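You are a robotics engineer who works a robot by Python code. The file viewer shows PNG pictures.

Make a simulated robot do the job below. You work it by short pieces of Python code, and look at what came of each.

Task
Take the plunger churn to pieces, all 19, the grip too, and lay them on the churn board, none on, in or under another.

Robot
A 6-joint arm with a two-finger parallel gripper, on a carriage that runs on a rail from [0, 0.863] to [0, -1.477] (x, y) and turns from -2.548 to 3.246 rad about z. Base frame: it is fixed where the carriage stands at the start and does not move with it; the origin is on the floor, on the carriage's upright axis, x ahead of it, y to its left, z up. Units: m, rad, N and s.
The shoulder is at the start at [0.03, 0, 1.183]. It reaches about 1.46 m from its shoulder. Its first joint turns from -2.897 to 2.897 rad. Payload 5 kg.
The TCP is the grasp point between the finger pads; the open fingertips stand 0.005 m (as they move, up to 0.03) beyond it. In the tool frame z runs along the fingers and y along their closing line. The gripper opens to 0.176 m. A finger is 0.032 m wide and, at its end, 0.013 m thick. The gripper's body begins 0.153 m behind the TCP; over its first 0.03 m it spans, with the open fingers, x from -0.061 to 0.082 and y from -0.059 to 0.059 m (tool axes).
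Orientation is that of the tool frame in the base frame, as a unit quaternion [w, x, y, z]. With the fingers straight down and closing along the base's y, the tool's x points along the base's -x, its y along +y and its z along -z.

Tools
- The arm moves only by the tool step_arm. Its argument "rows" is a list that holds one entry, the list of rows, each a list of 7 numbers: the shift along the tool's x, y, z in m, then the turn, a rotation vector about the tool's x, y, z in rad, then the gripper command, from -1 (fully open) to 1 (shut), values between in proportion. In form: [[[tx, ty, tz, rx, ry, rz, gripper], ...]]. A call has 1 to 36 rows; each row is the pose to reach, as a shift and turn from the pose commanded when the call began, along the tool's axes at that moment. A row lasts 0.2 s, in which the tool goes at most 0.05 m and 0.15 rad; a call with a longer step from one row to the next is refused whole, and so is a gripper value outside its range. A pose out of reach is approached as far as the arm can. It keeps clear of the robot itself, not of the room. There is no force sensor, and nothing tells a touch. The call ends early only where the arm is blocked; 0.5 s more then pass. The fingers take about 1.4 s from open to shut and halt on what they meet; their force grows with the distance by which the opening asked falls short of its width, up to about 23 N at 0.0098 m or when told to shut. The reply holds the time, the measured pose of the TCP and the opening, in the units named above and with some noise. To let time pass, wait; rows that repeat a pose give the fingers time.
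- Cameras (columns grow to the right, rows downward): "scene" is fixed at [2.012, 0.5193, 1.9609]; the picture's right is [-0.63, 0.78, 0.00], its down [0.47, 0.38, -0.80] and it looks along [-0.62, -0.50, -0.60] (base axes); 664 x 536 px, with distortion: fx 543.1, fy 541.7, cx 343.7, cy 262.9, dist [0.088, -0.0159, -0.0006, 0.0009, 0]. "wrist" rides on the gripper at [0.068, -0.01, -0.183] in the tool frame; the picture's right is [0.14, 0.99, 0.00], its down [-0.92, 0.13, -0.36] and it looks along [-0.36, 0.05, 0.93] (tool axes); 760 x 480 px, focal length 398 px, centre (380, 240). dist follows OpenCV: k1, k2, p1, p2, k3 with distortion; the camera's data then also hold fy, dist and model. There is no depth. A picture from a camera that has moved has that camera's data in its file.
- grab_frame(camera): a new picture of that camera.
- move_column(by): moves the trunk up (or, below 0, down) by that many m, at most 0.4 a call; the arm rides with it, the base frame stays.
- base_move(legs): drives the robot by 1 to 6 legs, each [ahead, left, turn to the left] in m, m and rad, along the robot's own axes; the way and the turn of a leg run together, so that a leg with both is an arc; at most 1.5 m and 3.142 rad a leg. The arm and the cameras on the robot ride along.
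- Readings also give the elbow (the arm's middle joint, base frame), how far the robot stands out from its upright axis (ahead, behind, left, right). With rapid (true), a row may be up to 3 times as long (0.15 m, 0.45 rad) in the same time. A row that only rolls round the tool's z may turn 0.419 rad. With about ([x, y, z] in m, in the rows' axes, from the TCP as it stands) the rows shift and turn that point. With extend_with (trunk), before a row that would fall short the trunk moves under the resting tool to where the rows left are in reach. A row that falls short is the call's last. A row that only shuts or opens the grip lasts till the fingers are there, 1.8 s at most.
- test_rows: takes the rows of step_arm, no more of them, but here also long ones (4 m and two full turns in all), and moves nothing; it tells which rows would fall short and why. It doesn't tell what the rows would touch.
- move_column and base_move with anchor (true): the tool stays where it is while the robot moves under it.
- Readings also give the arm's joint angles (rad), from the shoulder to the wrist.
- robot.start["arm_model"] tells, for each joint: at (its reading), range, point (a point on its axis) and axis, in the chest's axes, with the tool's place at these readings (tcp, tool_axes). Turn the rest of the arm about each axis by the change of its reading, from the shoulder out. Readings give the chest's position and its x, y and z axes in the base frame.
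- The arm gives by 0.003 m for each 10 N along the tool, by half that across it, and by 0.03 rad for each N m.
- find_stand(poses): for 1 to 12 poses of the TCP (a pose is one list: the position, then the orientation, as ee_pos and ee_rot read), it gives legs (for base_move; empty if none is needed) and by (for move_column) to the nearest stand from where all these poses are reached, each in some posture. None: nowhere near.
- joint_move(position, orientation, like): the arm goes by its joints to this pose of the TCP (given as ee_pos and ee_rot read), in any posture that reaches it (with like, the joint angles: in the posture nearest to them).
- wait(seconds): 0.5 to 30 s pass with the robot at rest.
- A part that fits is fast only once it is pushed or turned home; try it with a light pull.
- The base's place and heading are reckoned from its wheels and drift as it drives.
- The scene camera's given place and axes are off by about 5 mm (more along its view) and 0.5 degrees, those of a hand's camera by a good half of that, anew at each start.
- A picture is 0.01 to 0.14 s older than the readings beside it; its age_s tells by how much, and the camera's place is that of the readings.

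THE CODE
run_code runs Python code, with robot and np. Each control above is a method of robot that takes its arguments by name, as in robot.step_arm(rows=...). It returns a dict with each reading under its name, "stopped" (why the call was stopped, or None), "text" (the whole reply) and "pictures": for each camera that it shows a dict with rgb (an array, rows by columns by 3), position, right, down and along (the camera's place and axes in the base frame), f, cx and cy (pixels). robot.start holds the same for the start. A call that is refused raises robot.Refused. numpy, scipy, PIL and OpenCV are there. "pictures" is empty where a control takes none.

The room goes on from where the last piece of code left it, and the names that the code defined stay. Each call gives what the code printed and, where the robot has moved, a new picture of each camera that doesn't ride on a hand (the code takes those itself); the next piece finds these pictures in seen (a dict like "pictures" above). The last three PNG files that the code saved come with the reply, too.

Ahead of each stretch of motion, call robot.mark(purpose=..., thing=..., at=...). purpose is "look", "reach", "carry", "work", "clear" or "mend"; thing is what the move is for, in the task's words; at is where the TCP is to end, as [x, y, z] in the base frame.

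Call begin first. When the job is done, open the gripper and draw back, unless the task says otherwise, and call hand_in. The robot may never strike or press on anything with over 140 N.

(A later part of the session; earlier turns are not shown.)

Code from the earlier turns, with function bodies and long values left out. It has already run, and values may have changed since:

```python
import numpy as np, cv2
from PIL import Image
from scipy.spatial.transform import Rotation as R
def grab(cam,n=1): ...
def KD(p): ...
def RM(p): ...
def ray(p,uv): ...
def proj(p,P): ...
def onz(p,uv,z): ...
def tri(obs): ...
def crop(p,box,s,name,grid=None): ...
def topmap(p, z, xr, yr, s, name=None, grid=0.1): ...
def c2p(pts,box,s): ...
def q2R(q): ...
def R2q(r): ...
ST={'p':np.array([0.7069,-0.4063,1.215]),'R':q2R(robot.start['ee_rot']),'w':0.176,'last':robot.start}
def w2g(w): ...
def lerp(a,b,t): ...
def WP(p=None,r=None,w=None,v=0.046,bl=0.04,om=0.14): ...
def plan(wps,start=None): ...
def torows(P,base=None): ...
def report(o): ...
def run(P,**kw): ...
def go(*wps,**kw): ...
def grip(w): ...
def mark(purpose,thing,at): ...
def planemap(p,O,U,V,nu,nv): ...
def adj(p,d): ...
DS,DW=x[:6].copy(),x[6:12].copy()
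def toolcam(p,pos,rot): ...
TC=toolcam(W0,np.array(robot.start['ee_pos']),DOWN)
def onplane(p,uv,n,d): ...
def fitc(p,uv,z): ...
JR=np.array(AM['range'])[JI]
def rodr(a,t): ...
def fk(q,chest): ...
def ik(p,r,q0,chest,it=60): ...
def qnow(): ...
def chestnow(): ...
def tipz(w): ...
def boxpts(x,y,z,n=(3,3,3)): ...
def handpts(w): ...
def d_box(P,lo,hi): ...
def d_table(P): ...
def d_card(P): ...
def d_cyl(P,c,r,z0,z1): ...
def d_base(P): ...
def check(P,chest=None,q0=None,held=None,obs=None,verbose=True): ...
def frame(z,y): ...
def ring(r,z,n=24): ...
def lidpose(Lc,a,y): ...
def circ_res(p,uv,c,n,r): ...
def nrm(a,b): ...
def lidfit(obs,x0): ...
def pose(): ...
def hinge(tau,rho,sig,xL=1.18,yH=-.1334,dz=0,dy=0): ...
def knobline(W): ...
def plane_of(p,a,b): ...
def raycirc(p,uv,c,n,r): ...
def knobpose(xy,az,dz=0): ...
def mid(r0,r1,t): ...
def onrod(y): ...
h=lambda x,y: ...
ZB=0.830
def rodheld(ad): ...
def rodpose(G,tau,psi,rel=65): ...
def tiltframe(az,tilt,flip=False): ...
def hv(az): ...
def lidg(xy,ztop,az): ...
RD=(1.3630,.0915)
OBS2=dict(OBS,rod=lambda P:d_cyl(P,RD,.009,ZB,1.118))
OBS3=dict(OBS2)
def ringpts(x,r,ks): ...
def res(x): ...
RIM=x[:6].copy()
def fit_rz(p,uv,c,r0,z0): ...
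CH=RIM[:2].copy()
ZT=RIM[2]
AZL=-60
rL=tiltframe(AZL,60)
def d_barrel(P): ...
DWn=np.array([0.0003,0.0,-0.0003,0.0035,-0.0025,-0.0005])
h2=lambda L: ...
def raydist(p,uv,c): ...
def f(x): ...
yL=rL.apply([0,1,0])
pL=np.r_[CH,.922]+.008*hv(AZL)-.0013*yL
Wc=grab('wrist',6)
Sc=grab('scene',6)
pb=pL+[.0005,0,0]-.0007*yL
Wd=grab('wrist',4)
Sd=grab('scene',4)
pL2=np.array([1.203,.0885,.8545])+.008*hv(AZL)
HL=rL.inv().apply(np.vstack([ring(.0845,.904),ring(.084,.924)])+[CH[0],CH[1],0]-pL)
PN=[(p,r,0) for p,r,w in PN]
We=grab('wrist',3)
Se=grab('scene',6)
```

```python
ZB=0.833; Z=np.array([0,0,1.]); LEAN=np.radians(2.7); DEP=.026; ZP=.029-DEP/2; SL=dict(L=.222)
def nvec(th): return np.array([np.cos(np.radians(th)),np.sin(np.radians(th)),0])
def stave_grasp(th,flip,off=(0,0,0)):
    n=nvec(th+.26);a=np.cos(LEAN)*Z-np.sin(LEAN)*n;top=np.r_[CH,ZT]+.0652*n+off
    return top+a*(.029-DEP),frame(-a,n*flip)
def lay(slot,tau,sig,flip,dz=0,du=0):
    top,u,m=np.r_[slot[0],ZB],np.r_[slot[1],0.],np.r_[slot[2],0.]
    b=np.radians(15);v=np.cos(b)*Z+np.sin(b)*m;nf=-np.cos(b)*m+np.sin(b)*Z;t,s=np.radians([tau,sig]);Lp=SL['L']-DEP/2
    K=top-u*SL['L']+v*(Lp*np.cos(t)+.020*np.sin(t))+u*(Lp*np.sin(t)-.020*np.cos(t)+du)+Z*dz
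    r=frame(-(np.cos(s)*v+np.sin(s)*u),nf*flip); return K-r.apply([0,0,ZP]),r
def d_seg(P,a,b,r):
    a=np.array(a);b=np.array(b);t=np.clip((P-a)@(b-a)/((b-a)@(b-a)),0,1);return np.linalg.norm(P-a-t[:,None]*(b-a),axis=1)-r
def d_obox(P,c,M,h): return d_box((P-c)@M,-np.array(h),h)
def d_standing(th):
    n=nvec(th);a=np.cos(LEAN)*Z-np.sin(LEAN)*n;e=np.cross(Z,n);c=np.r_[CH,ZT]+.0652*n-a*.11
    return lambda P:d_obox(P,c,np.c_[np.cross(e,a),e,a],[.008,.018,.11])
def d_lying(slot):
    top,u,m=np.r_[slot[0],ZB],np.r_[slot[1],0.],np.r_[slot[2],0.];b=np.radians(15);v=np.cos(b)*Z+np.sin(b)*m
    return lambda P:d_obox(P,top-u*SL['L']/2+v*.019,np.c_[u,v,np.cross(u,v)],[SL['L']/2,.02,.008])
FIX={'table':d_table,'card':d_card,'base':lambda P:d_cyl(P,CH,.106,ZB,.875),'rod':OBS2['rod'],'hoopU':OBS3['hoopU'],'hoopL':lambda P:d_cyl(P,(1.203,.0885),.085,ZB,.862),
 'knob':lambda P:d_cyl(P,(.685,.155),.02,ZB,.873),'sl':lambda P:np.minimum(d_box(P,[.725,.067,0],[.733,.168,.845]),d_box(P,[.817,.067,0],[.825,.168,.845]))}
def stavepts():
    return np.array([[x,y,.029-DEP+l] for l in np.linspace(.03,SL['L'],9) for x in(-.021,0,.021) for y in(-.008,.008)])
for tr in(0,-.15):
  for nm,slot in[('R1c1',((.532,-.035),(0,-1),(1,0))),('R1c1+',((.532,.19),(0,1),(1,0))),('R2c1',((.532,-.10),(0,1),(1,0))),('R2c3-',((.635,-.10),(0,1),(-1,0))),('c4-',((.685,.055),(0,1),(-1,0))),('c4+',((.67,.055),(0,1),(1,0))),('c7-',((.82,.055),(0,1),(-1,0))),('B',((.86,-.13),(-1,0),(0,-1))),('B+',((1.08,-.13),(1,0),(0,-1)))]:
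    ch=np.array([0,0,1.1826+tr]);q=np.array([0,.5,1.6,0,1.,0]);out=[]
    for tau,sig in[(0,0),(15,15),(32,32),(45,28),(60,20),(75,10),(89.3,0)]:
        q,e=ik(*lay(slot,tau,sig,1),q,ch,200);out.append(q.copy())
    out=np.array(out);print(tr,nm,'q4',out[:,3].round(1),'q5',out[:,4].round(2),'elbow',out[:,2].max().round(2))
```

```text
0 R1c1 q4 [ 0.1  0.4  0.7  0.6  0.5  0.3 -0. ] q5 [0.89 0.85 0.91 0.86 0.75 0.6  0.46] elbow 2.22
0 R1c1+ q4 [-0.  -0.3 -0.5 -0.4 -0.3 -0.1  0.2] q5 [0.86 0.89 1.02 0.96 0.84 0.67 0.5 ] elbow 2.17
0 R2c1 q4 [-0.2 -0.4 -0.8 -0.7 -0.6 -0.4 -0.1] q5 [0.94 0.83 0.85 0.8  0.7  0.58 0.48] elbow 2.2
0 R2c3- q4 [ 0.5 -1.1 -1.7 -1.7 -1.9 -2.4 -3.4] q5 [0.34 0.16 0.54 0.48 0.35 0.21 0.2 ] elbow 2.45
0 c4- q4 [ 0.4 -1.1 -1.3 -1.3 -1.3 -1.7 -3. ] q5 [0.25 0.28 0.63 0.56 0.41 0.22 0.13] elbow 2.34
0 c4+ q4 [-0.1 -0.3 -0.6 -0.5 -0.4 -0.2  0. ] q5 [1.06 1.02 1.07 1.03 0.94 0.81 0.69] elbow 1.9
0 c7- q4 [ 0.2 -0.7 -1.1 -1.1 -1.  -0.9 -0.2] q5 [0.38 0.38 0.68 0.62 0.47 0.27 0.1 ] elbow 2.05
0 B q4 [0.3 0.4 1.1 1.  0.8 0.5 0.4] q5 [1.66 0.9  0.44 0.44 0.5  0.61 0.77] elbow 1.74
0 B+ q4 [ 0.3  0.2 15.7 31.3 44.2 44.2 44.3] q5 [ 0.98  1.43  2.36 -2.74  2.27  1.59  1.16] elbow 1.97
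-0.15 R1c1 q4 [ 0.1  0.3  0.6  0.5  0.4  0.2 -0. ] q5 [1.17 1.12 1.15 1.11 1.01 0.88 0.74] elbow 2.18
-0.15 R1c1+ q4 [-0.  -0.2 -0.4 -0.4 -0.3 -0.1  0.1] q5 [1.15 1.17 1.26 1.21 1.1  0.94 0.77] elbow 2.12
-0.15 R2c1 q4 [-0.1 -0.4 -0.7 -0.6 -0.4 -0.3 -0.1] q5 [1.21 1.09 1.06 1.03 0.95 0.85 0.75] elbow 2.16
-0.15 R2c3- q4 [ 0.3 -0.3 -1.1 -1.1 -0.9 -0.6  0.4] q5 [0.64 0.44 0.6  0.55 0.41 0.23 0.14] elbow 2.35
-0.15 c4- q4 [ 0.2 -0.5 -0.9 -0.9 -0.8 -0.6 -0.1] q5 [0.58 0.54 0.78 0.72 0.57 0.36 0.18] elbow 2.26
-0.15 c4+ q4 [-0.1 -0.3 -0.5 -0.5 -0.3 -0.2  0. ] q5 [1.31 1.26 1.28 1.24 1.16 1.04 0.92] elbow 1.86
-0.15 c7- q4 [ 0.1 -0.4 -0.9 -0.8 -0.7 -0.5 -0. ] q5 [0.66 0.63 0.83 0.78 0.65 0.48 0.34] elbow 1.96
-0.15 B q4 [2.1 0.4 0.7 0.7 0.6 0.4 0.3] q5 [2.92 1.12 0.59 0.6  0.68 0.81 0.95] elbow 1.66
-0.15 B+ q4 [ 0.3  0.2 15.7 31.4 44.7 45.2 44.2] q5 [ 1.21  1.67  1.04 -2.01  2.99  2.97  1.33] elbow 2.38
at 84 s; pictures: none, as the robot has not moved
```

```python
def lay(slot,tau,sig,flip,dz=0,du=0):
    top,u,m=np.r_[slot[0],ZB],np.r_[slot[1],0.],np.r_[slot[2],0.]
    b=np.radians(15)*np.clip((tau-32)/(80-32),0,1);t,s=np.radians([tau,sig]);Lp=SL['L']-DEP/2
    a=np.cos(t)*Z+np.sin(t)*u;w0=np.sin(t)*Z-np.cos(t)*u;w=np.cos(b)*w0+np.sin(b)*m;n=-np.cos(b)*m+np.sin(b)*w0
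    K=top+u*(du-SL['L'])+Z*dz+a*Lp+w*.020
    r=frame(-(np.cos(t-s)*a+np.sin(t-s)*w),n*flip); return K-r.apply([0,0,ZP]),r
PX=(1,0)
JOBS=[(165,((.527,-.035),(0,-1),PX)),(195,((.527,-.075),(0,1),PX)),(135,((.572,-.035),(0,-1),PX)),(225,((.572,-.075),(0,1),PX)),(105,((.617,-.035),(0,-1),PX)),(255,((.617,-.075),(0,1),PX)),
 (75,((.664,.06),(0,1),PX)),(285,((.709,.06),(0,1),PX)),(45,((.754,.06),(0,1),PX)),(315,((.799,.06),(0,1),PX)),(15,((.862,-.085),(-1,0),(0,-1))),(345,((.862,-.13),(-1,0),(0,-1)))]
def yawto(r0,r1,t,sign=None):
    # blend of two near-vertical tool frames, the turn about the vertical taken the short way
    return mid(r0,r1,t)
def slide(slot,tau):
    s=.035 if(slot[0][0]>.64 and slot[1][1]) else 0.
    return s*np.clip((84-tau)/(84-52),0,1)
def carry_wps(th,slot,flip,pg,rg):
    n=nvec(th);p1,r1=lay(slot,32,32,flip,dz=.03,du=slide(slot,32));W=[WP(pg+Z*.03,v=.018,bl=0),WP(pg+Z*.062,v=.03,bl=.014)]
    up=pg+Z*.066
    if slot[1][0]: via=np.array([.99,-.03,up[2]]) if th<180 else np.array([1.0,-.04,up[2]]); W.append(WP(via,mid(rg,r1,.3),bl=.04))
    else:
        if n[0]<-.2: via=up+n*.045; fr=.12
        else: via=np.r_[CH,up[2]]+n*.015+[-.03,0,0]; fr=.15
        W.append(WP(via,rg*R.from_rotvec([0,0,(rg.inv()*r1).as_rotvec()[2]*fr]),bl=.03))
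        v2=p1*.7+via*.3; v2[0]=min(v2[0],.80); v2[1]=.6*p1[1]+.4*via[1] if p1[0]<.75 else p1[1]+.02; v2[2]=up[2]-.01
        W.append(WP(v2,mid(rg,r1,.7),bl=.05))
    W.append(WP(p1,r1,bl=.02)); return W
def arc_wps(slot,flip):
    S=[(34,32,.004,.022),(42,29,0,.03),(52,24,0,.035),(64,17,0,.035),(76,9,0,.03),(85,3,0,.02),(89.3,0,0,.012)]
    return [WP(*lay(slot,t,s,flip,dz=dz,du=slide(slot,t)),v=v,bl=.012) for t,s,dz,v in S]
def reach_wps(p0,r0,pg,rg,w=.03):
    hi=pg[2]+.075; u=p0+r0.apply([0,0,-.07]); d=pg[:2]-u[:2]; D=np.linalg.norm(d)
    v=np.r_[u[:2]+d*max(0,1-.15/D)*.8,hi]
    return [WP(u,r0,v=.03,bl=.03),WP(v,mid(r0,rg,.65),w=w,bl=.07),WP(pg+rg.apply([0,0,-.055]),rg,w=w,bl=.02),WP(pg,v=.02)]
def obsfor(i,incl=False):
    O=dict(FIX)
    for j,(th,slot) in enumerate(JOBS):
        if j<i: O['L%d'%th]=d_lying(slot)
        elif j>i: O['S%d'%th]=d_standing(th)
    return O
def evaljob(i,flip,state,q,verbose=False):
    th,slot=JOBS[i];pg,rg=stave_grasp(th,flip)
    P1=plan(reach_wps(state[0],state[1],pg,rg),state);Q1,m1,e1=check(P1,q0=q,obs=obsfor(i),verbose=verbose)
    P2=plan(carry_wps(th,slot,flip,pg,rg),(pg,rg,.015));Q2,m2,e2=check(P2,q0=Q1[-1],obs=obsfor(i),held=stavepts(),verbose=False)
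    P3=plan(arc_wps(slot,flip),P2[-1]);Q3,m3,e3=check(P3,q0=Q2[-1],obs=obsfor(i),verbose=False)
    Q=np.vstack([Q1,Q2,Q3]);lim=np.minimum(Q-JR[:,0],JR[:,1]-Q).min(0)
    return dict(flip=flip,n=(len(P1),len(P2),len(P3)),lim=lim[[3,5]].round(2),q5=np.abs(Q[:,4]).min().round(2),dq=np.abs(np.diff(Q,axis=0)).max().round(2),e=max(e1,e2,e3),q=Q3[-1],end=(P3[-1][0],P3[-1][1],.023),
       close={t+':'+a+'-'+b:(round(float(d),3),k_) for t,m in(('r',m1),('c',m2),('a',m3)) for (a,b),(d,k_) in m.items() if d<.012})
state=(ST['p']+Z*.1,tiltframe(-60,20),.1);q,_=ik(state[0],state[1],qnow(),chestnow())
FL=[]
for i in range(12):
    c_=[evaljob(i,f,state,q) for f in(1,-1)]
    c_.sort(key=lambda r:(r['lim'].min()<.1,sum(r['n'])));r=c_[0];FL.append(r['flip'])
    print(JOBS[i][0],{k:v for k,v in r.items() if k not in('q','end')},'| other',c_[1]['n'],c_[1]['lim']);state,q=r['end'],r['q']
```

```text
165 {'flip': -1, 'n': (14, 12, 10), 'lim': array([1.91, 1.09]), 'q5': np.float64(0.46), 'dq': np.float64(0.25), 'e': np.float64(0.1663561641963911), 'close': {'r:fing-S195': (0.006, 12), 'r:fing-S135': (0.006, 12), 'c:fing-S195': (-0.001, 0), 'c:fing-S135': (-0.001, 0), 'c:held-base': (-0.021, 0), 'c:held-S195': (-0.005, 2), 'c:held-S135': (-0.005, 2), 'a:fing-table': (0.004, 9)}} | other (22, 12, 10) [1.91 0.39]
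195 {'flip': -1, 'n': (16, 14, 10), 'lim': array([1.73, 0.43]), 'q5': np.float64(0.46), 'dq': np.float64(0.22), 'e': np.float64(1.7393172056932308e-05), 'close': {'r:fing-L165': (0.003, 0), 'r:fing-S225': (0.006, 14), 'c:fing-S225': (-0.001, 0), 'c:held-base': (-0.021, 0), 'c:held-S225': (-0.005, 2), 'a:fing-table': (0.004, 9)}} | other (26, 14, 10) [ 1.73 -2.72]
135 {'flip': -1, 'n': (17, 12, 10), 'lim': array([1.96, 0.56]), 'q5': np.float64(0.46), 'dq': np.float64(0.27), 'e': np.float64(1.845267563105324e-05), 'close': {'r:fing-L195': (0.003, 0), 'r:fing-S105': (0.006, 15), 'c:fing-S105': (-0.001, 0), 'c:held-base': (-0.021, 0), 'c:held-S105': (-0.005, 2), 'a:fing-table': (0.004, 9), 'a:fing-L165': (0.009, 7)}} | other (23, 12, 10) [1.96 0.47]
225 {'flip': -1, 'n': (15, 13, 10), 'lim': array([1.81, 0.51]), 'q5': np.float64(0.53), 'dq': np.float64(0.21), 'e': np.float64(1.9881149971409662e-05), 'close': {'r:fing-L165': (0.01, 0), 'r:fing-L135': (0.003, 0), 'r:fing-S255': (0.006, 13), 'c:fing-S255': (-0.001, 0), 'c:held-card': (-0.008, 9), 'c:held-base': (-0.021, 0), 'c:held-S255': (-0.006, 2), 'a:fing-table': (0.004, 9), 'a:fing-L195': (0.009, 7)}} | other (22, 13, 10) [ 1.81 -2.63]
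105 {'flip': 1, 'n': (19, 14, 10), 'lim': array([2.  , 0.54]), 'q5': np.float64(0.54), 'dq': np.float64(0.26), 'e': np.float64(1.9771887226169294e-05), 'close': {'r:fing-L195': (0.01, 0), 'r:fing-L225': (0.003, 0), 'r:fing-S75': (0.006, 17), 'c:fing-S75': (-0.001, 0), 'c:held-base': (-0.021, 0), 'c:held-S75': (-0.005, 2), 'a:fing-table': (0.004, 9), 'a:fing-L135': (0.009, 7)}} | other (16, 14, 10) [2.   0.03]
255 {'flip': 1, 'n': (16, 14, 10), 'lim': array([1.87, 0.16]), 'q5': np.float64(0.6), 'dq': np.float64(0.23), 'e': np.float64(1.871352987303787e-05), 'close': {'r:fing-L135': (0.01, 0), 'r:fing-L105': (0.003, 0), 'r:fing-S285': (0.006, 14), 'c:fing-S285': (-0.001, 0), 'c:held-card': (-0.03, 10), 'c:held-base': (-0.021, 0), 'c:held-S285': (-0.006, 2), 'a:fing-table': (0.004, 9), 'a:fing-L225': (0.009, 7)}} | other (19, 14, 10) [1.87 0.6 ]
75 {'flip': 1, 'n': (19, 18, 10), 'lim': array([2.1 , 1.35]), 'q5': np.float64(0.61), 'dq': np.float64(0.18), 'e': np.float64(1.7548601985328816e-05), 'close': {'r:fing-L225': (0.01, 0), 'r:fing-L255': (0.003, 0), 'r:fing-S45': (0.006, 17), 'c:fing-S45': (-0.001, 0), 'c:held-base': (-0.021, 0), 'c:held-S45': (-0.004, 2), 'a:fing-table': (0.004, 9), 'a:fing-L105': (0.011, 7)}} | other (16, 18, 10) [ 2.1  -1.67]
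285 {'flip': -1, 'n': (16, 17, 10), 'lim': array([2.13, 0.64]), 'q5': np.float64(0.68), 'dq': np.float64(0.21), 'e': np.float64(1.932734758058885e-05), 'close': {'r:fing-L75': (0.003, 0), 'r:fing-S315': (0.006, 14), 'c:fing-S315': (-0.001, 0), 'c:held-base': (-0.021, 0), 'c:held-S315': (-0.004, 1), 'a:fing-table': (0.004, 9), 'a:fing-sl': (0.004, 9), 'a:fing-L75': (0.009, 7)}} | other (19, 17, 10) [ 2.13 -0.36]
45 {'flip': 1, 'n': (14, 21, 10), 'lim': array([2.15, 1.39]), 'q5': np.float64(0.76), 'dq': np.float64(0.16), 'e': np.float64(1.7825567364737616e-05), 'close': {'r:fing-sl': (0.01, 0), 'r:fing-L75': (0.01, 0), 'r:fing-L285': (0.003, 0), 'r:fing-S15': (0.006, 12), 'c:fing-S15': (-0.001, 0), 'c:held-base': (-0.021, 0), 'c:held-S15': (-0.004, 1), 'a:fing-table': (0.004, 9), 'a:fing-sl': (0.006, 9), 'a:fing-L285': (0.009, 7)}} | other (22, 21, 10) [ 2.15 -1.01]
315 {'flip': -1, 'n': (14, 21, 10), 'lim': array([2.17, 0.76]), 'q5': np.float64(0.78), 'dq': np.float64(0.2), 'e': np.float64(1.6324154574420824e-05), 'close': {'r:fing-L285': (0.01, 0), 'r:fing-L45': (0.003, 0), 'r:fing-S345': (0.006, 12), 'c:fing-S345': (-0.001, 0), 'c:held-base': (-0.021, 0), 'c:held-S345': (-0.004, 2), 'a:fing-table': (0.004, 9), 'a:fing-base': (0.006, 9), 'a:fing-sl': (0.004, 9), 'a:fing-L45': (0.009, 7)}} | other (22, 21, 10) [ 2.17 -0.88]
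15 {'flip': 1, 'n': (14, 14, 10), 'lim': array([2.37, 1.39]), 'q5': np.float64(0.14), 'dq': np.float64(0.31), 'e': np.float64(1.3594359652640774e-05), 'close': {'r:fing-base': (0.012, 0), 'r:fing-sl': (0.008, 0), 'r:fing-L45': (0.01, 0), 'r:fing-L315': (0.003, 0), 'r:fing-S345': (0.006, 12), 'c:fing-S345': (-0.001, 0), 'c:held-base': (-0.021, 0), 'c:held-S345': (-0.005, 2), 'a:fing-table': (0.004, 9)}} | other (26, 14, 10) [ 2.37 -1.52]
345 {'flip': 1, 'n': (19, 17, 10), 'lim': array([2.27, 1.11]), 'q5': np.float64(0.16), 'dq': np.float64(0.38), 'e': np.float64(1.6160664558284576e-05), 'close': {'r:fing-L15': (0.003, 0), 'c:held-base': (-0.021, 0), 'c:held-L15': (0.009, 13), 'a:fing-table': (0.004, 9), 'a:fing-L15': (0.009, 7)}} | other (16, 17, 10) [ 2.27 -0.85]
at 84 s; pictures: none, as the robot has not moved
```

```python
mark('clear','the lower hoop',ST['p']+Z*.1)
grip(.176)
flip=-1; pg,rg=stave_grasp(165,flip)
pre=pg+rg.apply([0,0,-.05])
PO=plan([WP(ST['p']+[.005,0,.07],v=.04,bl=.03),WP([1.17,.085,1.10],mid(ST['R'],rg,.3),w=.1,bl=.08),WP([1.04,.085,1.15],mid(ST['R'],rg,.65),w=.05,bl=.05),WP(pre+Z*.025,rg,w=.03,bl=.02),WP(pre,v=.025)])
O=obsfor(-1);Q,m,e=check(PO,obs=O)
if e<1e-3 and min(v[0] for kk,v in m.items() if kk[1] not in('hoopL','table'))>.005:
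    mark('reach','a stave',pg); run(PO)
    Wf=grab('wrist',6);Sf=grab('scene',8)
    im=cv2.resize(Wf['rgb'],None,fx=2,fy=2,interpolation=cv2.INTER_CUBIC)
    for r_ in(.0598,.073):
        for u in proj(adj(Wf,DWn),ringpts(RIM,r_,range(12))): cv2.circle(im,tuple(((u+.5)*2).astype(int)),3,(0,255,0),1)
    Image.fromarray(im).save('w.png')
    crop(Sf,(250,200,550,490),4,'b.png',20)
```

```text
t 84.4 pos [1.2081, 0.0824, 0.854] err [ 0.0011  0.0008 -0.0005] roterr [-0.0013 -0.0052  0.0062] w 0.1762 q [-0.311, 1.463, 0.0, 0.613, -1.185, 1.152, 1.939] trunk [-0.15, 0.2] stopped None
rows 14 ikerr 0.0000 min elbow 0.58 limit margin [2.55 0.6  0.55 1.68 0.63 1.06] max dq [0.04 0.09 0.14 0.12 0.06 0.05] min|q5| 1.09 qend [-0.09  0.7   1.4   0.02  1.09  1.91]
  close: {'fing-table': (0.026, 0), 'fing-base': (0.023, 0), 'fing-hoopL': (0.002, 0), 'fing-S165': (0.026, 13), 'fing-S195': (0.025, 13), 'fing-S135': (0.025, 13), 'fing-S225': (0.035, 13), 'fing-S105': (0.035, 13), 'fing-S45': (0.033, 0), 'fing-S15': (0.03, 0), 'fing-S345': (0.037, 7)}
t 87.7 pos [0.8953, 0.0824, 1.1193] err [ 0.0008  0.     -0.0002] roterr [-0.0033 -0.0011  0.002 ] w 0.0299 q [-0.089, 0.703, 0.0, 1.393, 0.016, 1.089, 1.908] trunk [-0.15, 0.2] stopped None
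at 88 s; pictures: scene, w.png, b.png
```

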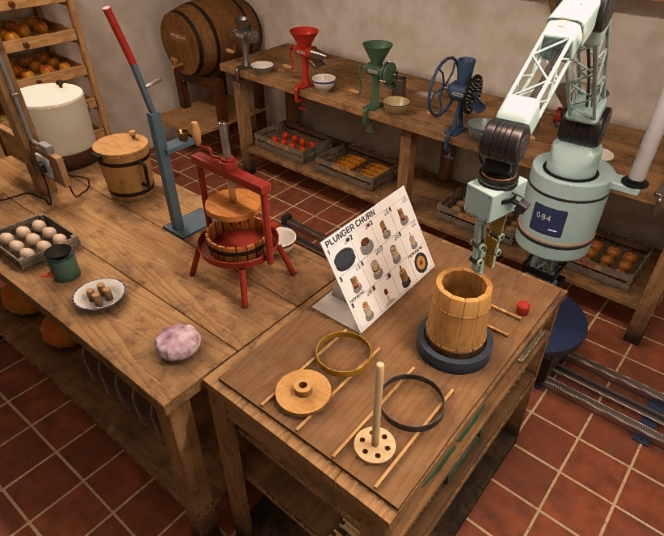

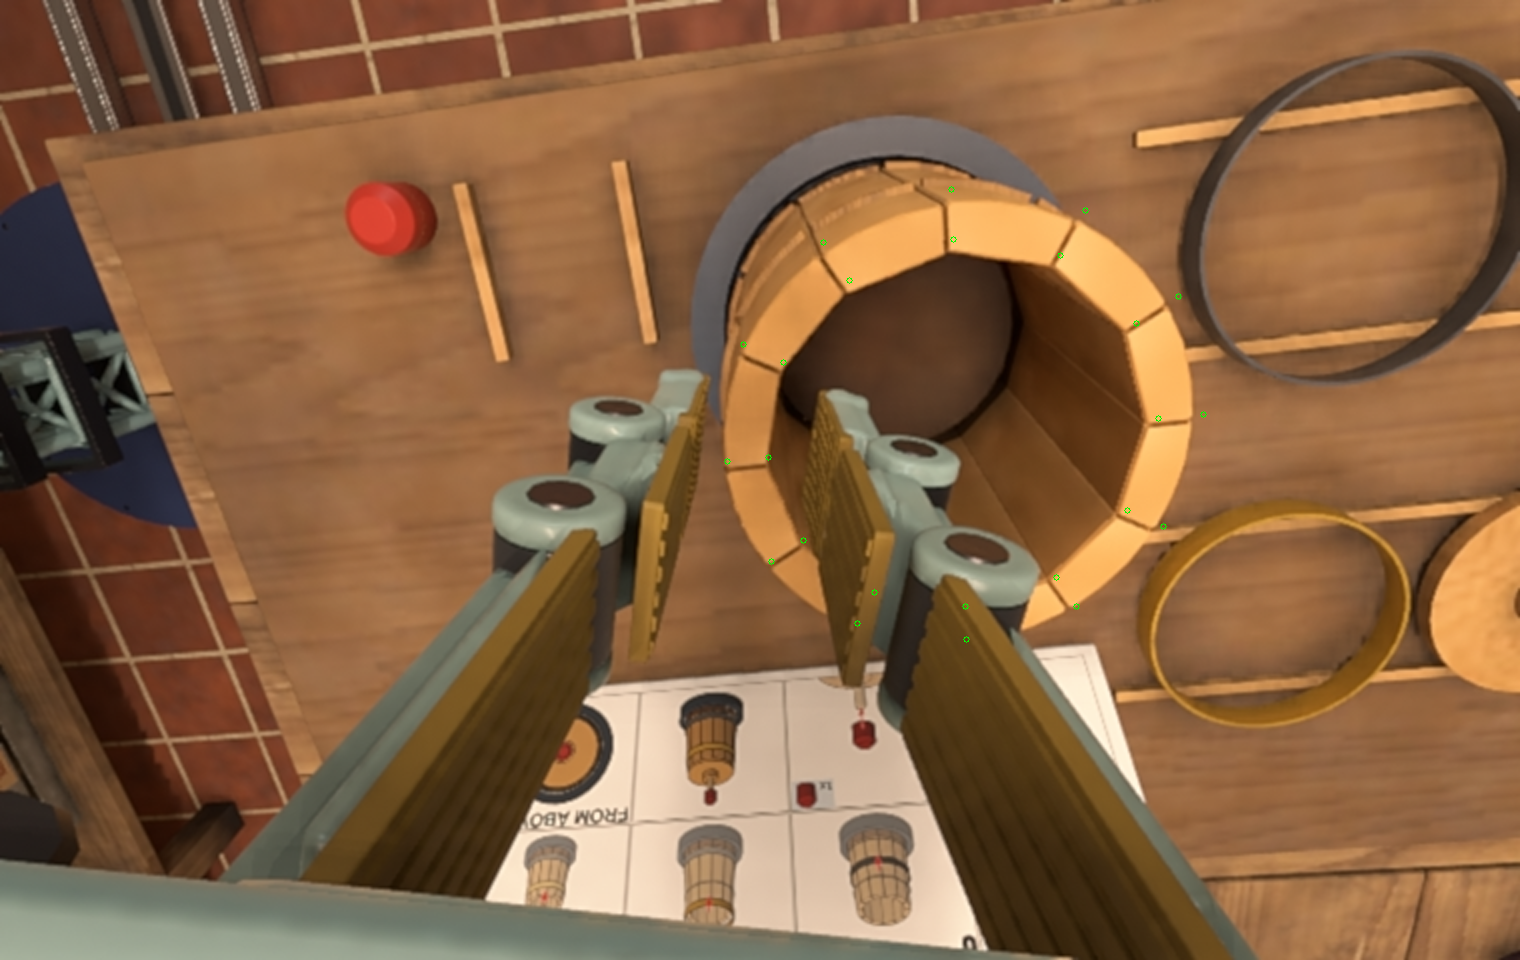

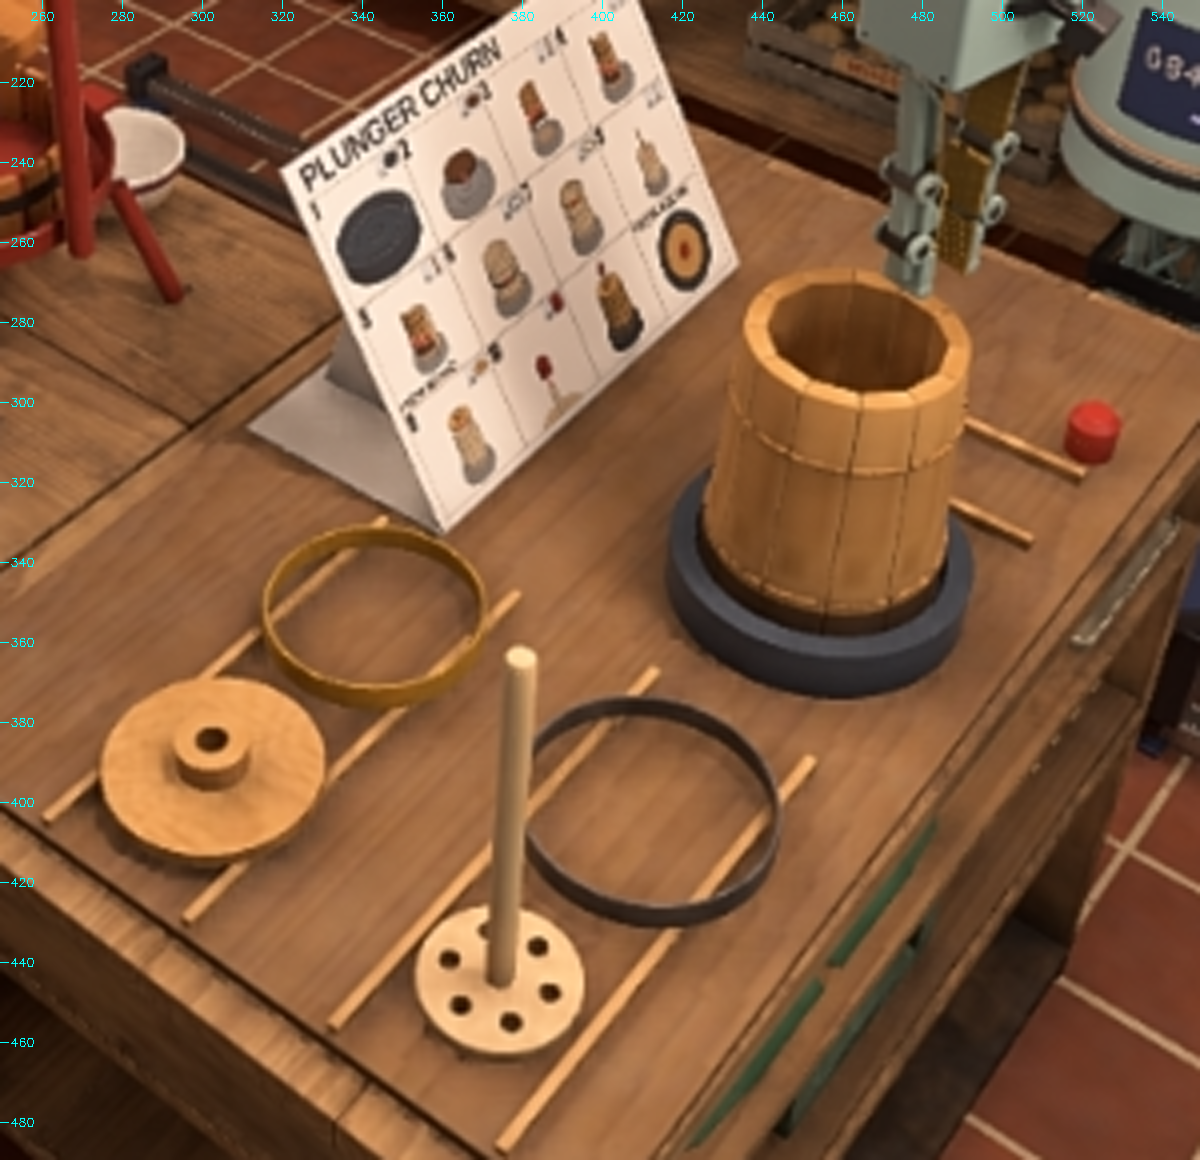

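```python
A=adj(Wf,DWn)
inn={150:(782,371),180:(769,466),210:(804,546),120:(845,291),90:(948,253),60:(1056,265),30:(1127,332),0:(1147,425),330:(1117,516),300:(1048,582)}
out={150:(742,357),180:(725,468),210:(771,566),120:(820,256),90:(944,200),60:(1076,222),30:(1165,307),0:(1191,422),330:(1150,531),300:(1066,609)}
for nm,D in(('in',inn),('out',out)):
    uv=h2(list(D.values()));print(nm,fitc(A,uv,ZT))
    P=onz(A,uv,ZT);c_=fitc(A,uv,ZT)[:2];print((np.degrees(np.arctan2(P[:,1]-c_[1],P[:,0]-c_[0]))-list(D)+180)%360-180)
ctr=lambda a,b:onz(A,h2([inn[a],inn[b],out[a],out[b]]),ZT).mean(0)
print('165 corners mean',ctr(150,180),'nominal',np.r_[CH,ZT]+nvec(165.26)*(.0589+.0715)/2*np.cos(np.radians(15)))
print('board',onz(A,h2([(85,163),(175,392),(258,602),(325,772),(600,92),(1100,20)]),ZB))
print('card bottom',onz(A,h2([(1095,645),(620,685)]),ZB))
print('slats',onz(A,h2([(503,360),(460,184),(651,343),(619,162)]),.845))
print('knob',onz(A,h2([(380,218)]),.87))
print('hoopL',fitc(A,h2([(1183,270),(1225,140),(1400,52),(1500,290),(1330,385),(1225,350)]),.86),'hoopU',fitc(A,h2([(1150,630),(1200,545),(1310,513),(1411,605),(1340,700),(1250,726)]),.86))
print('disc',[fitc(A,h2([(1003,265),(1012,320),(990,390),(940,438),(785,400)]),z) for z in(.865,.875)])
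```

```text
in [0.9535 0.0647 0.0585]
[ 0.6505  1.4436  1.4305  0.9218  0.2205 -0.4428  0.3217  0.3275 -0.2564
 -0.4515]
out [0.953  0.0648 0.0715]
[ 1.2185  0.7014  1.1749  0.6214  0.3005  0.0372  0.0909 -0.1309 -0.2388
 -0.2201]
165 corners mean [0.8924 0.0799 1.0666] nominal [0.8942 0.0825 1.0666]
board [[ 0.5096  0.2007  0.833 ]
 [ 0.5103  0.0657  0.833 ]
 [ 0.5114 -0.0858  0.833 ]
 [ 0.5123 -0.2343  0.833 ]
 [ 0.8108  0.2014  0.833 ]
 [ 1.0728  0.2034  0.833 ]]
card bottom [[ 1.0825 -0.1706  0.833 ]
 [ 0.7533 -0.1752  0.833 ]]
slats [[0.7287 0.0657 0.845 ]
 [0.7277 0.1644 0.845 ]
 [0.8183 0.0663 0.845 ]
 [0.8172 0.1653 0.845 ]]
knob [[0.6907 0.152  0.87  ]]
hoopL [1.1964 0.0882 0.0844] hoopU [ 1.1829 -0.1467  0.077 ]
disc [array([0.953 , 0.0621, 0.0682]), array([0.9521, 0.064 , 0.0667])]
at 88 s; pictures: none, as the robot has not moved
```

```python
OFF=np.array([-.0021,-.0026,0]); th,slot=JOBS[0]
pg,rg=stave_grasp(th,flip,OFF)
mark('reach','a stave',pg)
go(WP(pg+rg.apply([0,0,-.03]),v=.02,bl=.005),WP(pg,v=.016)); grip(0)
Wg=grab('wrist',3)
P2=plan(carry_wps(th,slot,flip,pg,rg))
Q,m,e=check(P2,obs=obsfor(0),held=stavepts())
mark('carry','a stave',lay(slot,89.3,0,flip)[0])
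go(WP(pg+Z*.03,v=.014,bl=0),WP(pg+Z*.045,v=.02))
Wh=grab('wrist',3);Sh=grab('scene',6)
Image.fromarray(np.vstack([Wg['rgb'][:380,130:700],Wh['rgb'][:380,130:700]])).resize((1140,1520),Image.BICUBIC).save('w.png')
crop(Sh,(405,215,545,380),6,'b.png',20)
```

```text
t 89.0 pos [0.8903, 0.0815, 1.0692] err [ 0.0002  0.0011 -0.0004] roterr [-0.0006 -0.0014  0.0007] w 0.0299 q [-0.089, 0.735, 0.0, 1.447, 0.017, 1.005, 1.906] trunk [-0.15, 0.2] stopped None
t 89.7 pos [0.8907, 0.0821, 1.069] err [ 0.0006  0.0017 -0.0006] roterr [-0.0006 -0.0014  0.0007] w 0.0161 q [-0.089, 0.735, 0.0, 1.449, 0.017, 1.004, 1.906] trunk [-0.15, 0.2] stopped None
rows 12 ikerr 0.0000 min elbow 1.41 limit margin [2.68 1.32 0.2  1.95 0.92 1.1 ] max dq [0.05 0.07 0.14 0.13 0.08 0.22] min|q5| 0.72 qend [0.18 0.39 2.37 0.91 0.72 0.59]
  close: {'fing-S195': (-0.001, 0), 'fing-S135': (0.004, 1), 'fing-S225': (0.024, 0), 'fing-S105': (0.03, 0), 'held-table': (0.021, 0), 'held-base': (-0.021, 0), 'held-knob': (0.034, 7), 'held-S195': (-0.007, 2), 'held-S135': (-0.003, 1), 'held-S225': (0.023, 1), 'held-S105': (0.028, 1)}
t 91.0 pos [0.8907, 0.0821, 1.1144] err [ 0.0006  0.0017 -0.0002] roterr [-0.0006 -0.0014  0.0007] w 0.0161 q [-0.089, 0.7, 0.0, 1.412, 0.016, 1.073, 1.908] trunk [-0.15, 0.2] stopped None
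at 91 s; pictures: scene, w.png, b.png
```

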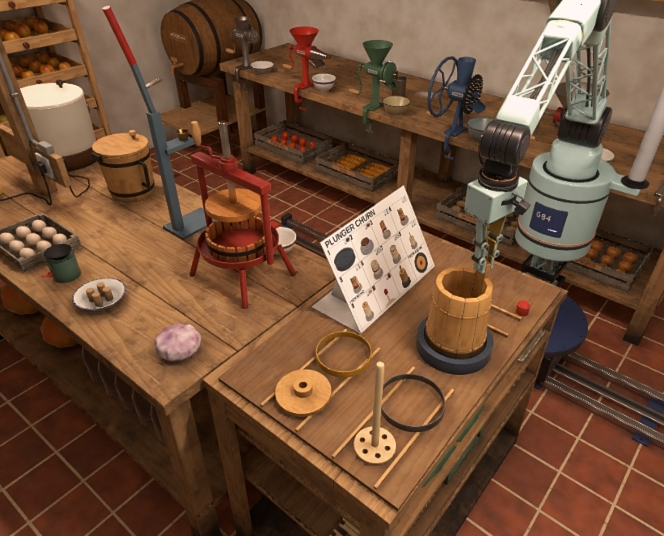

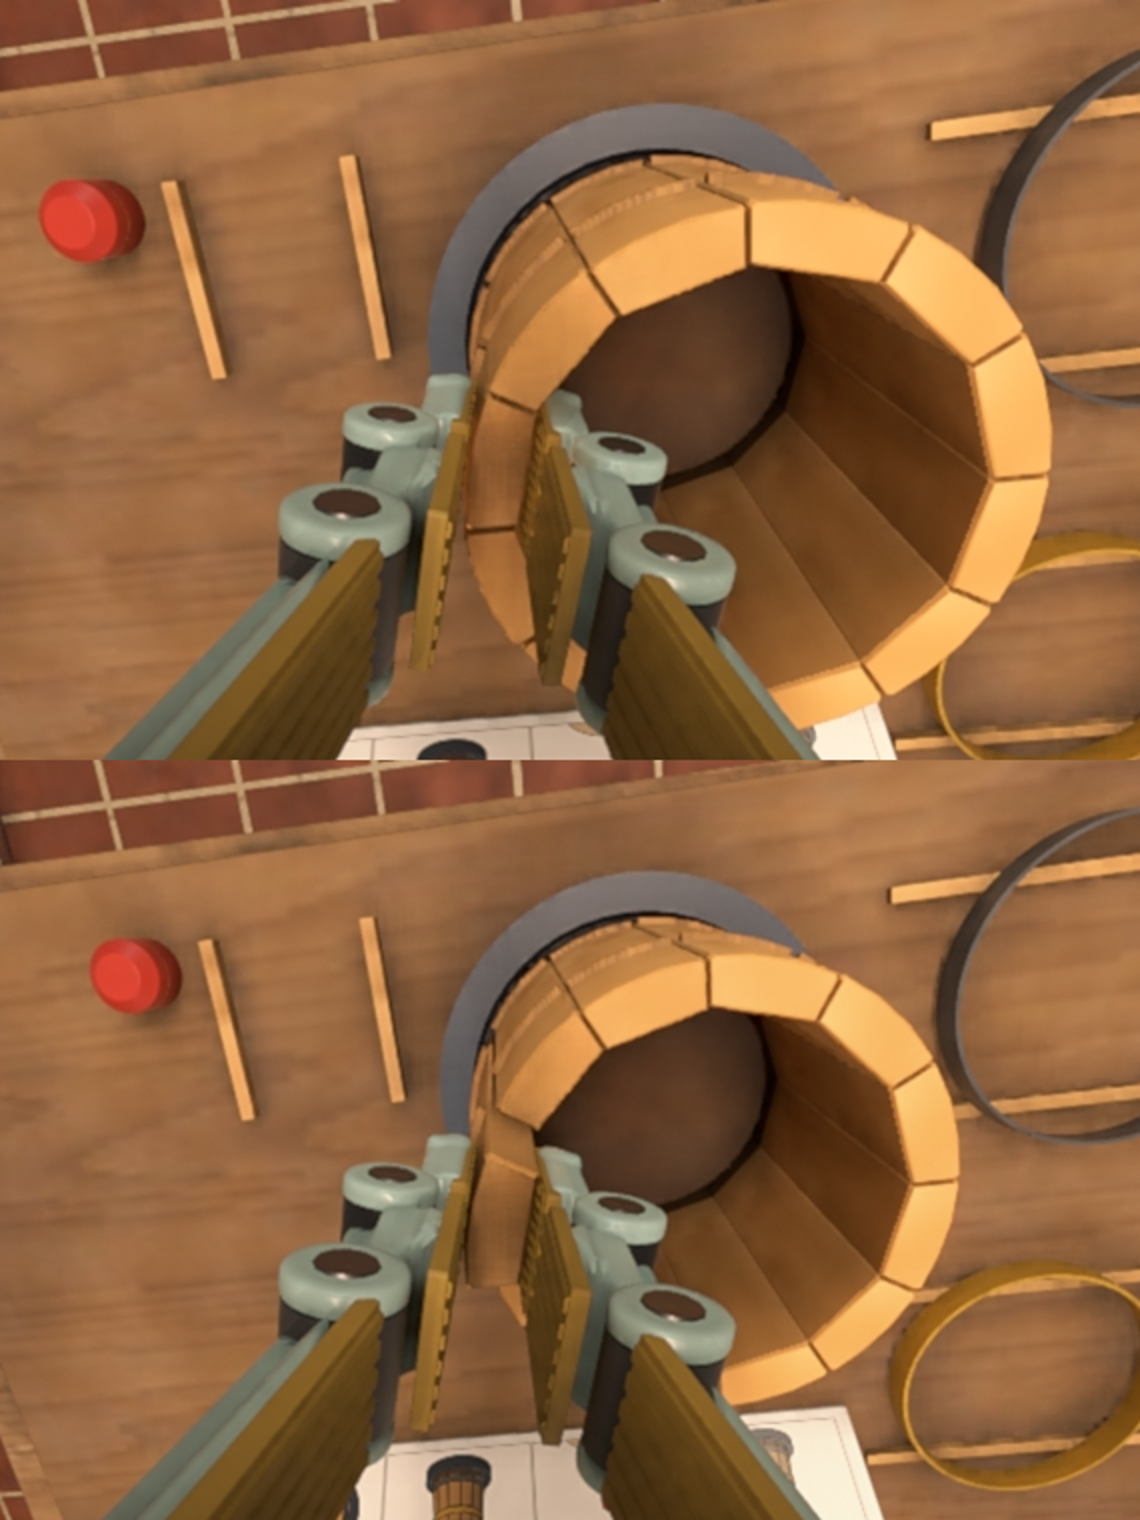

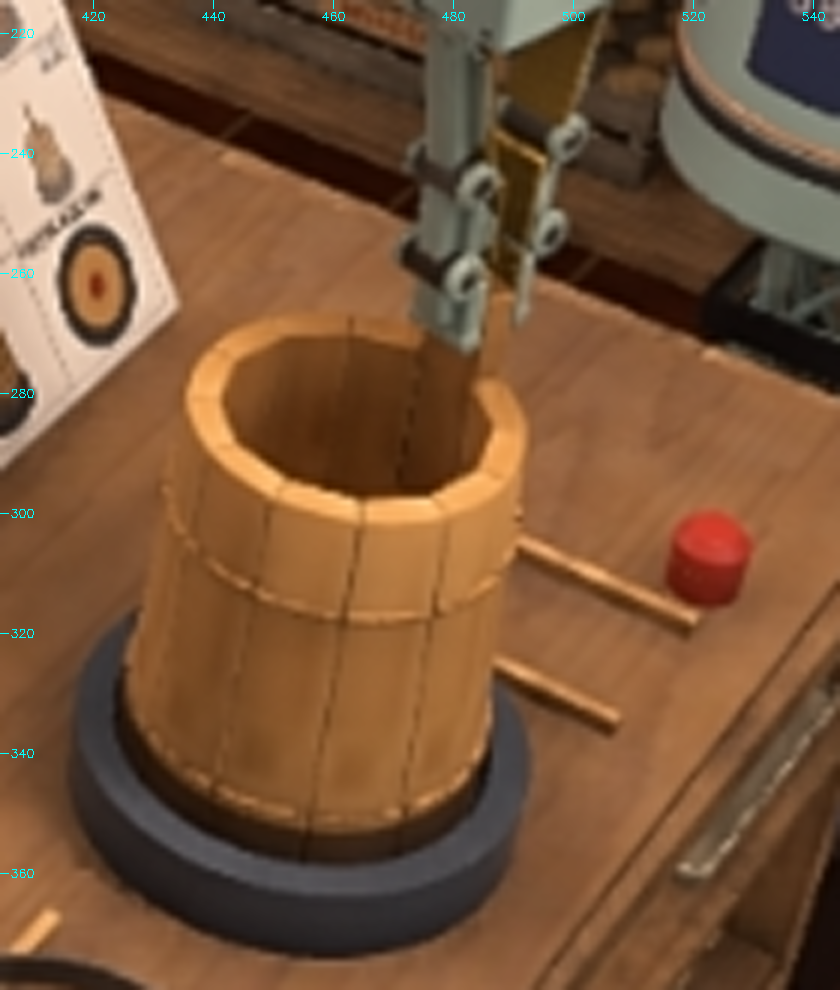

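```python
P2=plan(carry_wps(th,slot,flip,pg,rg)[1:])
run(P2)
Wi=grab('wrist',4);Si=grab('scene',10)
crop(Wi,(0,0,760,480),2,'w.png',40)
box=(470,170,600,320);s=8
im=cv2.resize(Si['rgb'][box[1]:box[3],box[0]:box[2]],None,fx=s,fy=s,interpolation=cv2.INTER_CUBIC)
pe,Re=pose()
for u in proj(adj(Si,DS),pe+Re.apply(stavepts())): cv2.circle(im,tuple(((u+.5-box[:2])*s).astype(int)),2,(0,255,0),-1)
Image.fromarray(im).save('b.png')
```

```text
t 93.5 pos [0.5288, 0.0863, 1.0644] err [ 0.0018  0.0016 -0.    ] roterr [-0.0072  0.0017 -0.001 ] w 0.0158 q [0.176, 0.389, 0.0, 2.367, 0.901, 0.716, 0.607] trunk [-0.15, 0.2] stopped None
at 94 s; pictures: scene, w.png, b.png
```

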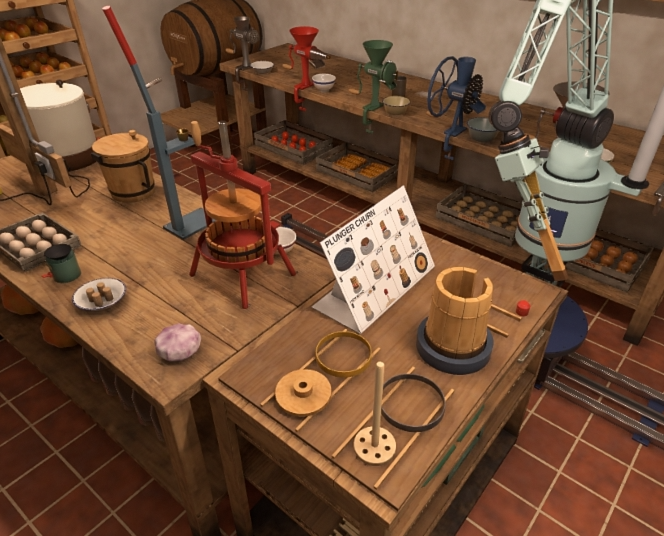

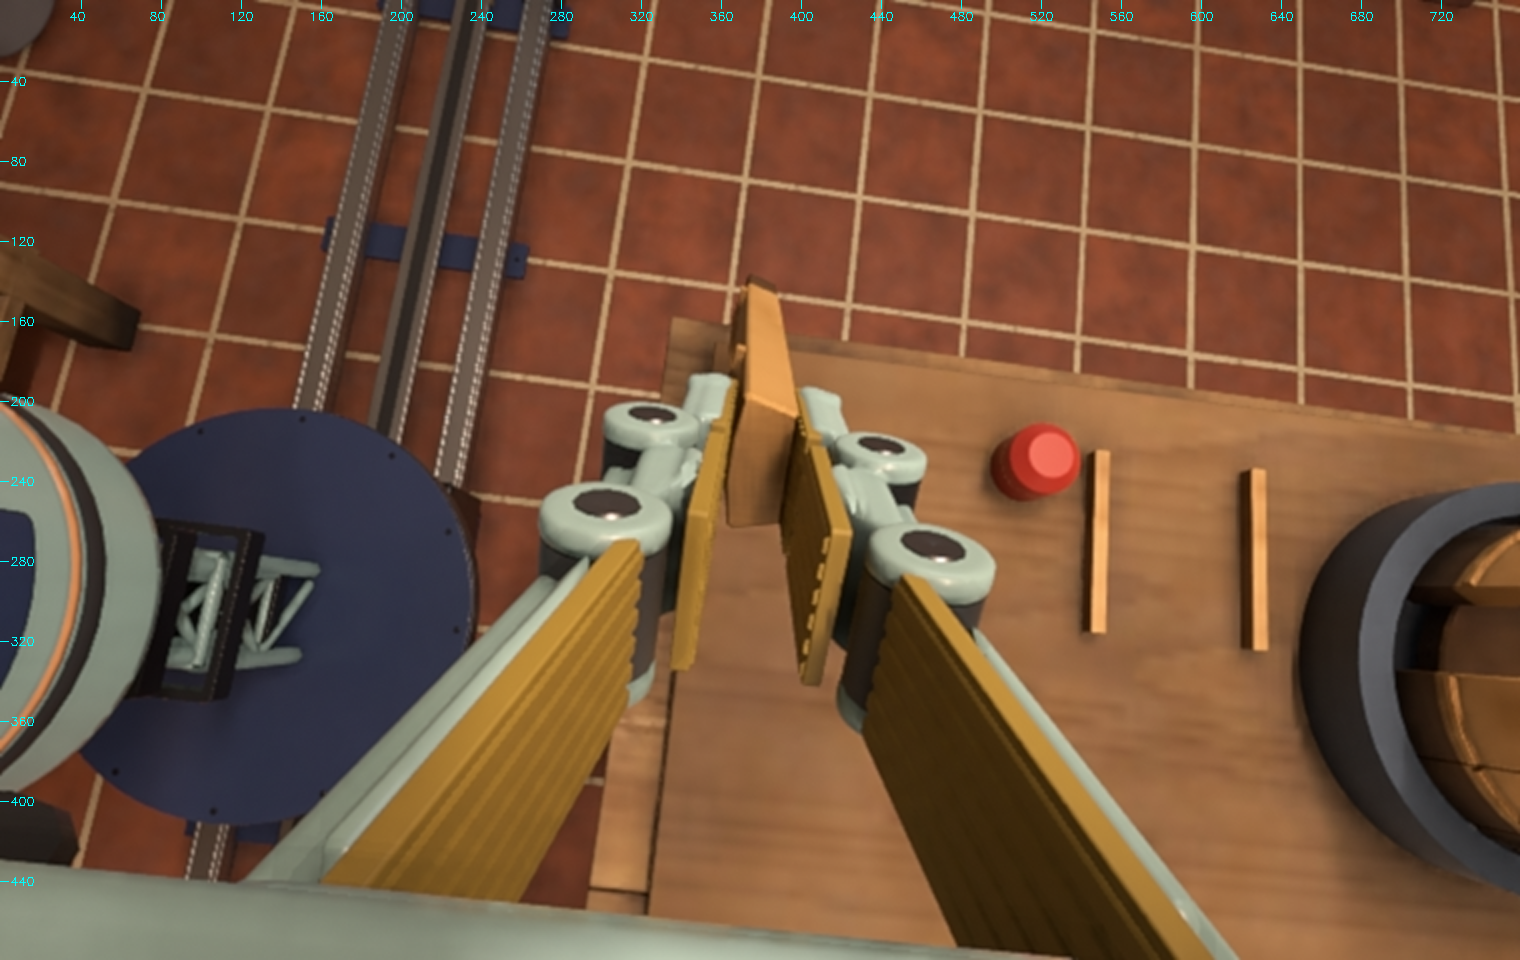

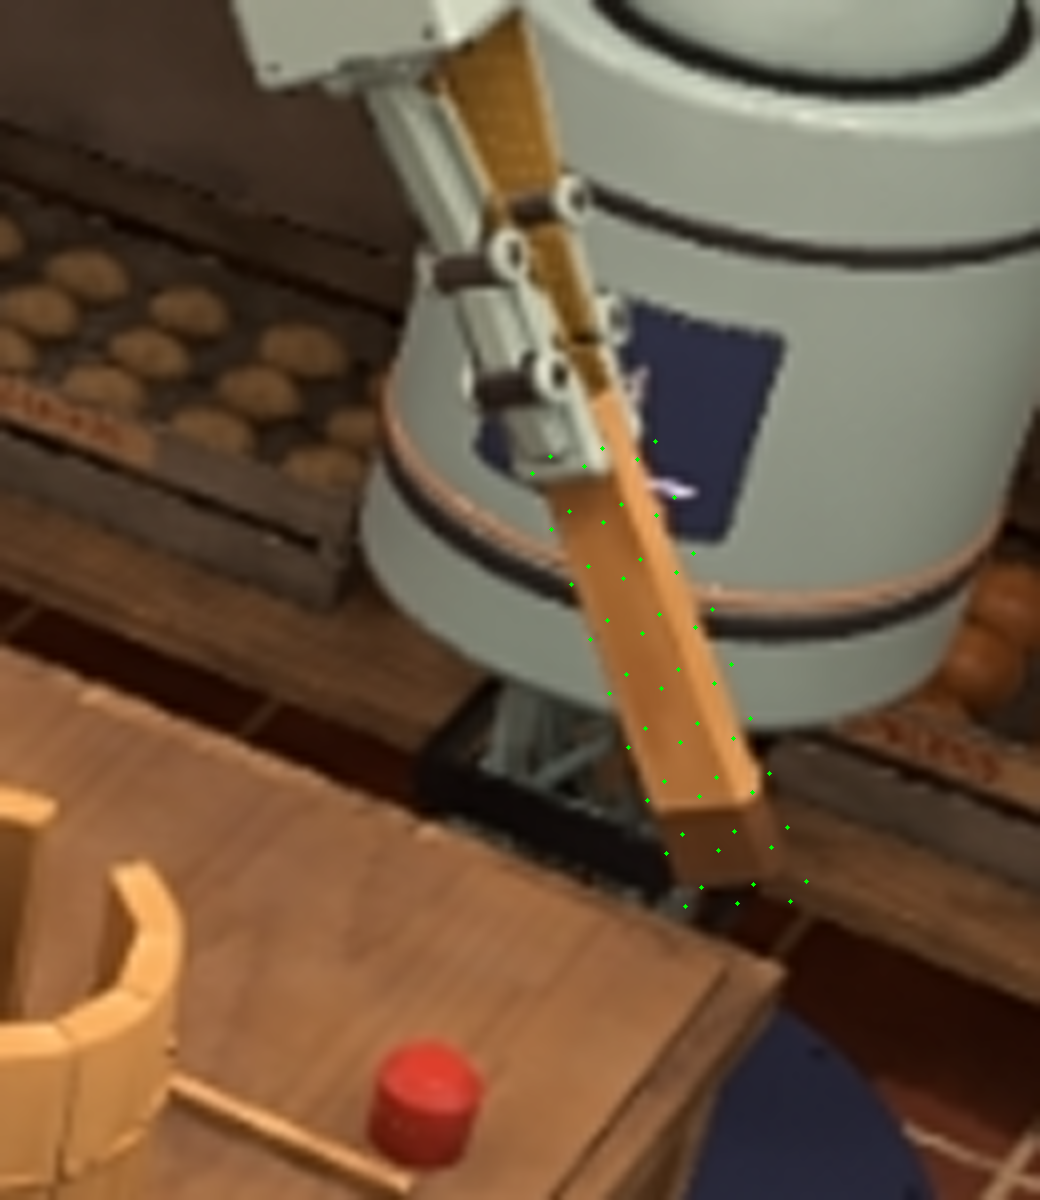

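```python
TCn=adj(TC,DWn)
for z in(0,.003,.006,.009):
    P=onplane(TCn,h2([(744,398),(728,526),(796,418),(778,524)]),[0,0,1],z);print(z,np.linalg.norm(P[0]-P[1]).round(4),np.linalg.norm(P[2]-P[3]).round(4),P.mean(0))
SL['L']=.213
def arc_wps(slot,flip):
    S=[(34,32,.003,.022),(42,29,0,.03),(52,24,0,.035),(64,17,0,.035),(76,9,0,.03),(85,3,0,.02),(90.3,0,0,.012)]
    return [WP(*lay(slot,t,s,flip,dz=dz,du=slide(slot,t)),v=v,bl=.012) for t,s,dz,v in S]
slot=((.527,-.03),(0,-1),PX);JOBS[0]=(165,slot)
P3=plan(arc_wps(slot,flip));check(P3,obs=obsfor(0))
run(P3)
Wj=grab('wrist',4);Sj=grab('scene',10)
crop(Wj,(0,0,760,480),2,'w.png',40)
crop(Sj,(460,190,590,330),8,'b.png',10)
```

```text
0 0.0337 0.0283 [-0.0002  0.0013  0.    ]
0.003 0.0343 0.0287 [-0.0013  0.0015  0.003 ]
0.006 0.0348 0.0292 [-0.0024  0.0017  0.006 ]
0.009 0.0354 0.0296 [-0.0035  0.0019  0.009 ]
rows 11 ikerr 0.0000 min elbow 2.24 limit margin [2.66 1.34 0.18 1.89 1.29 1.44] max dq [0.04 0.05 0.04 0.19 0.05 0.2 ] min|q5| 0.45 qend [ 0.03  0.72  2.24 -0.02  0.45  1.56]
  close: {'fing-table': (0.002, 10)}
t 96.2 pos [0.5364, -0.0156, 0.8727] err [0.0001 0.0015 0.006 ] roterr [ 0.0035  0.0092 -0.0061] w 0.0159 q [0.031, 0.712, 0.0, 2.229, -0.003, 0.469, 1.546] trunk [-0.15, 0.2] stopped None
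at 96 s; pictures: scene, w.png, b.png
```

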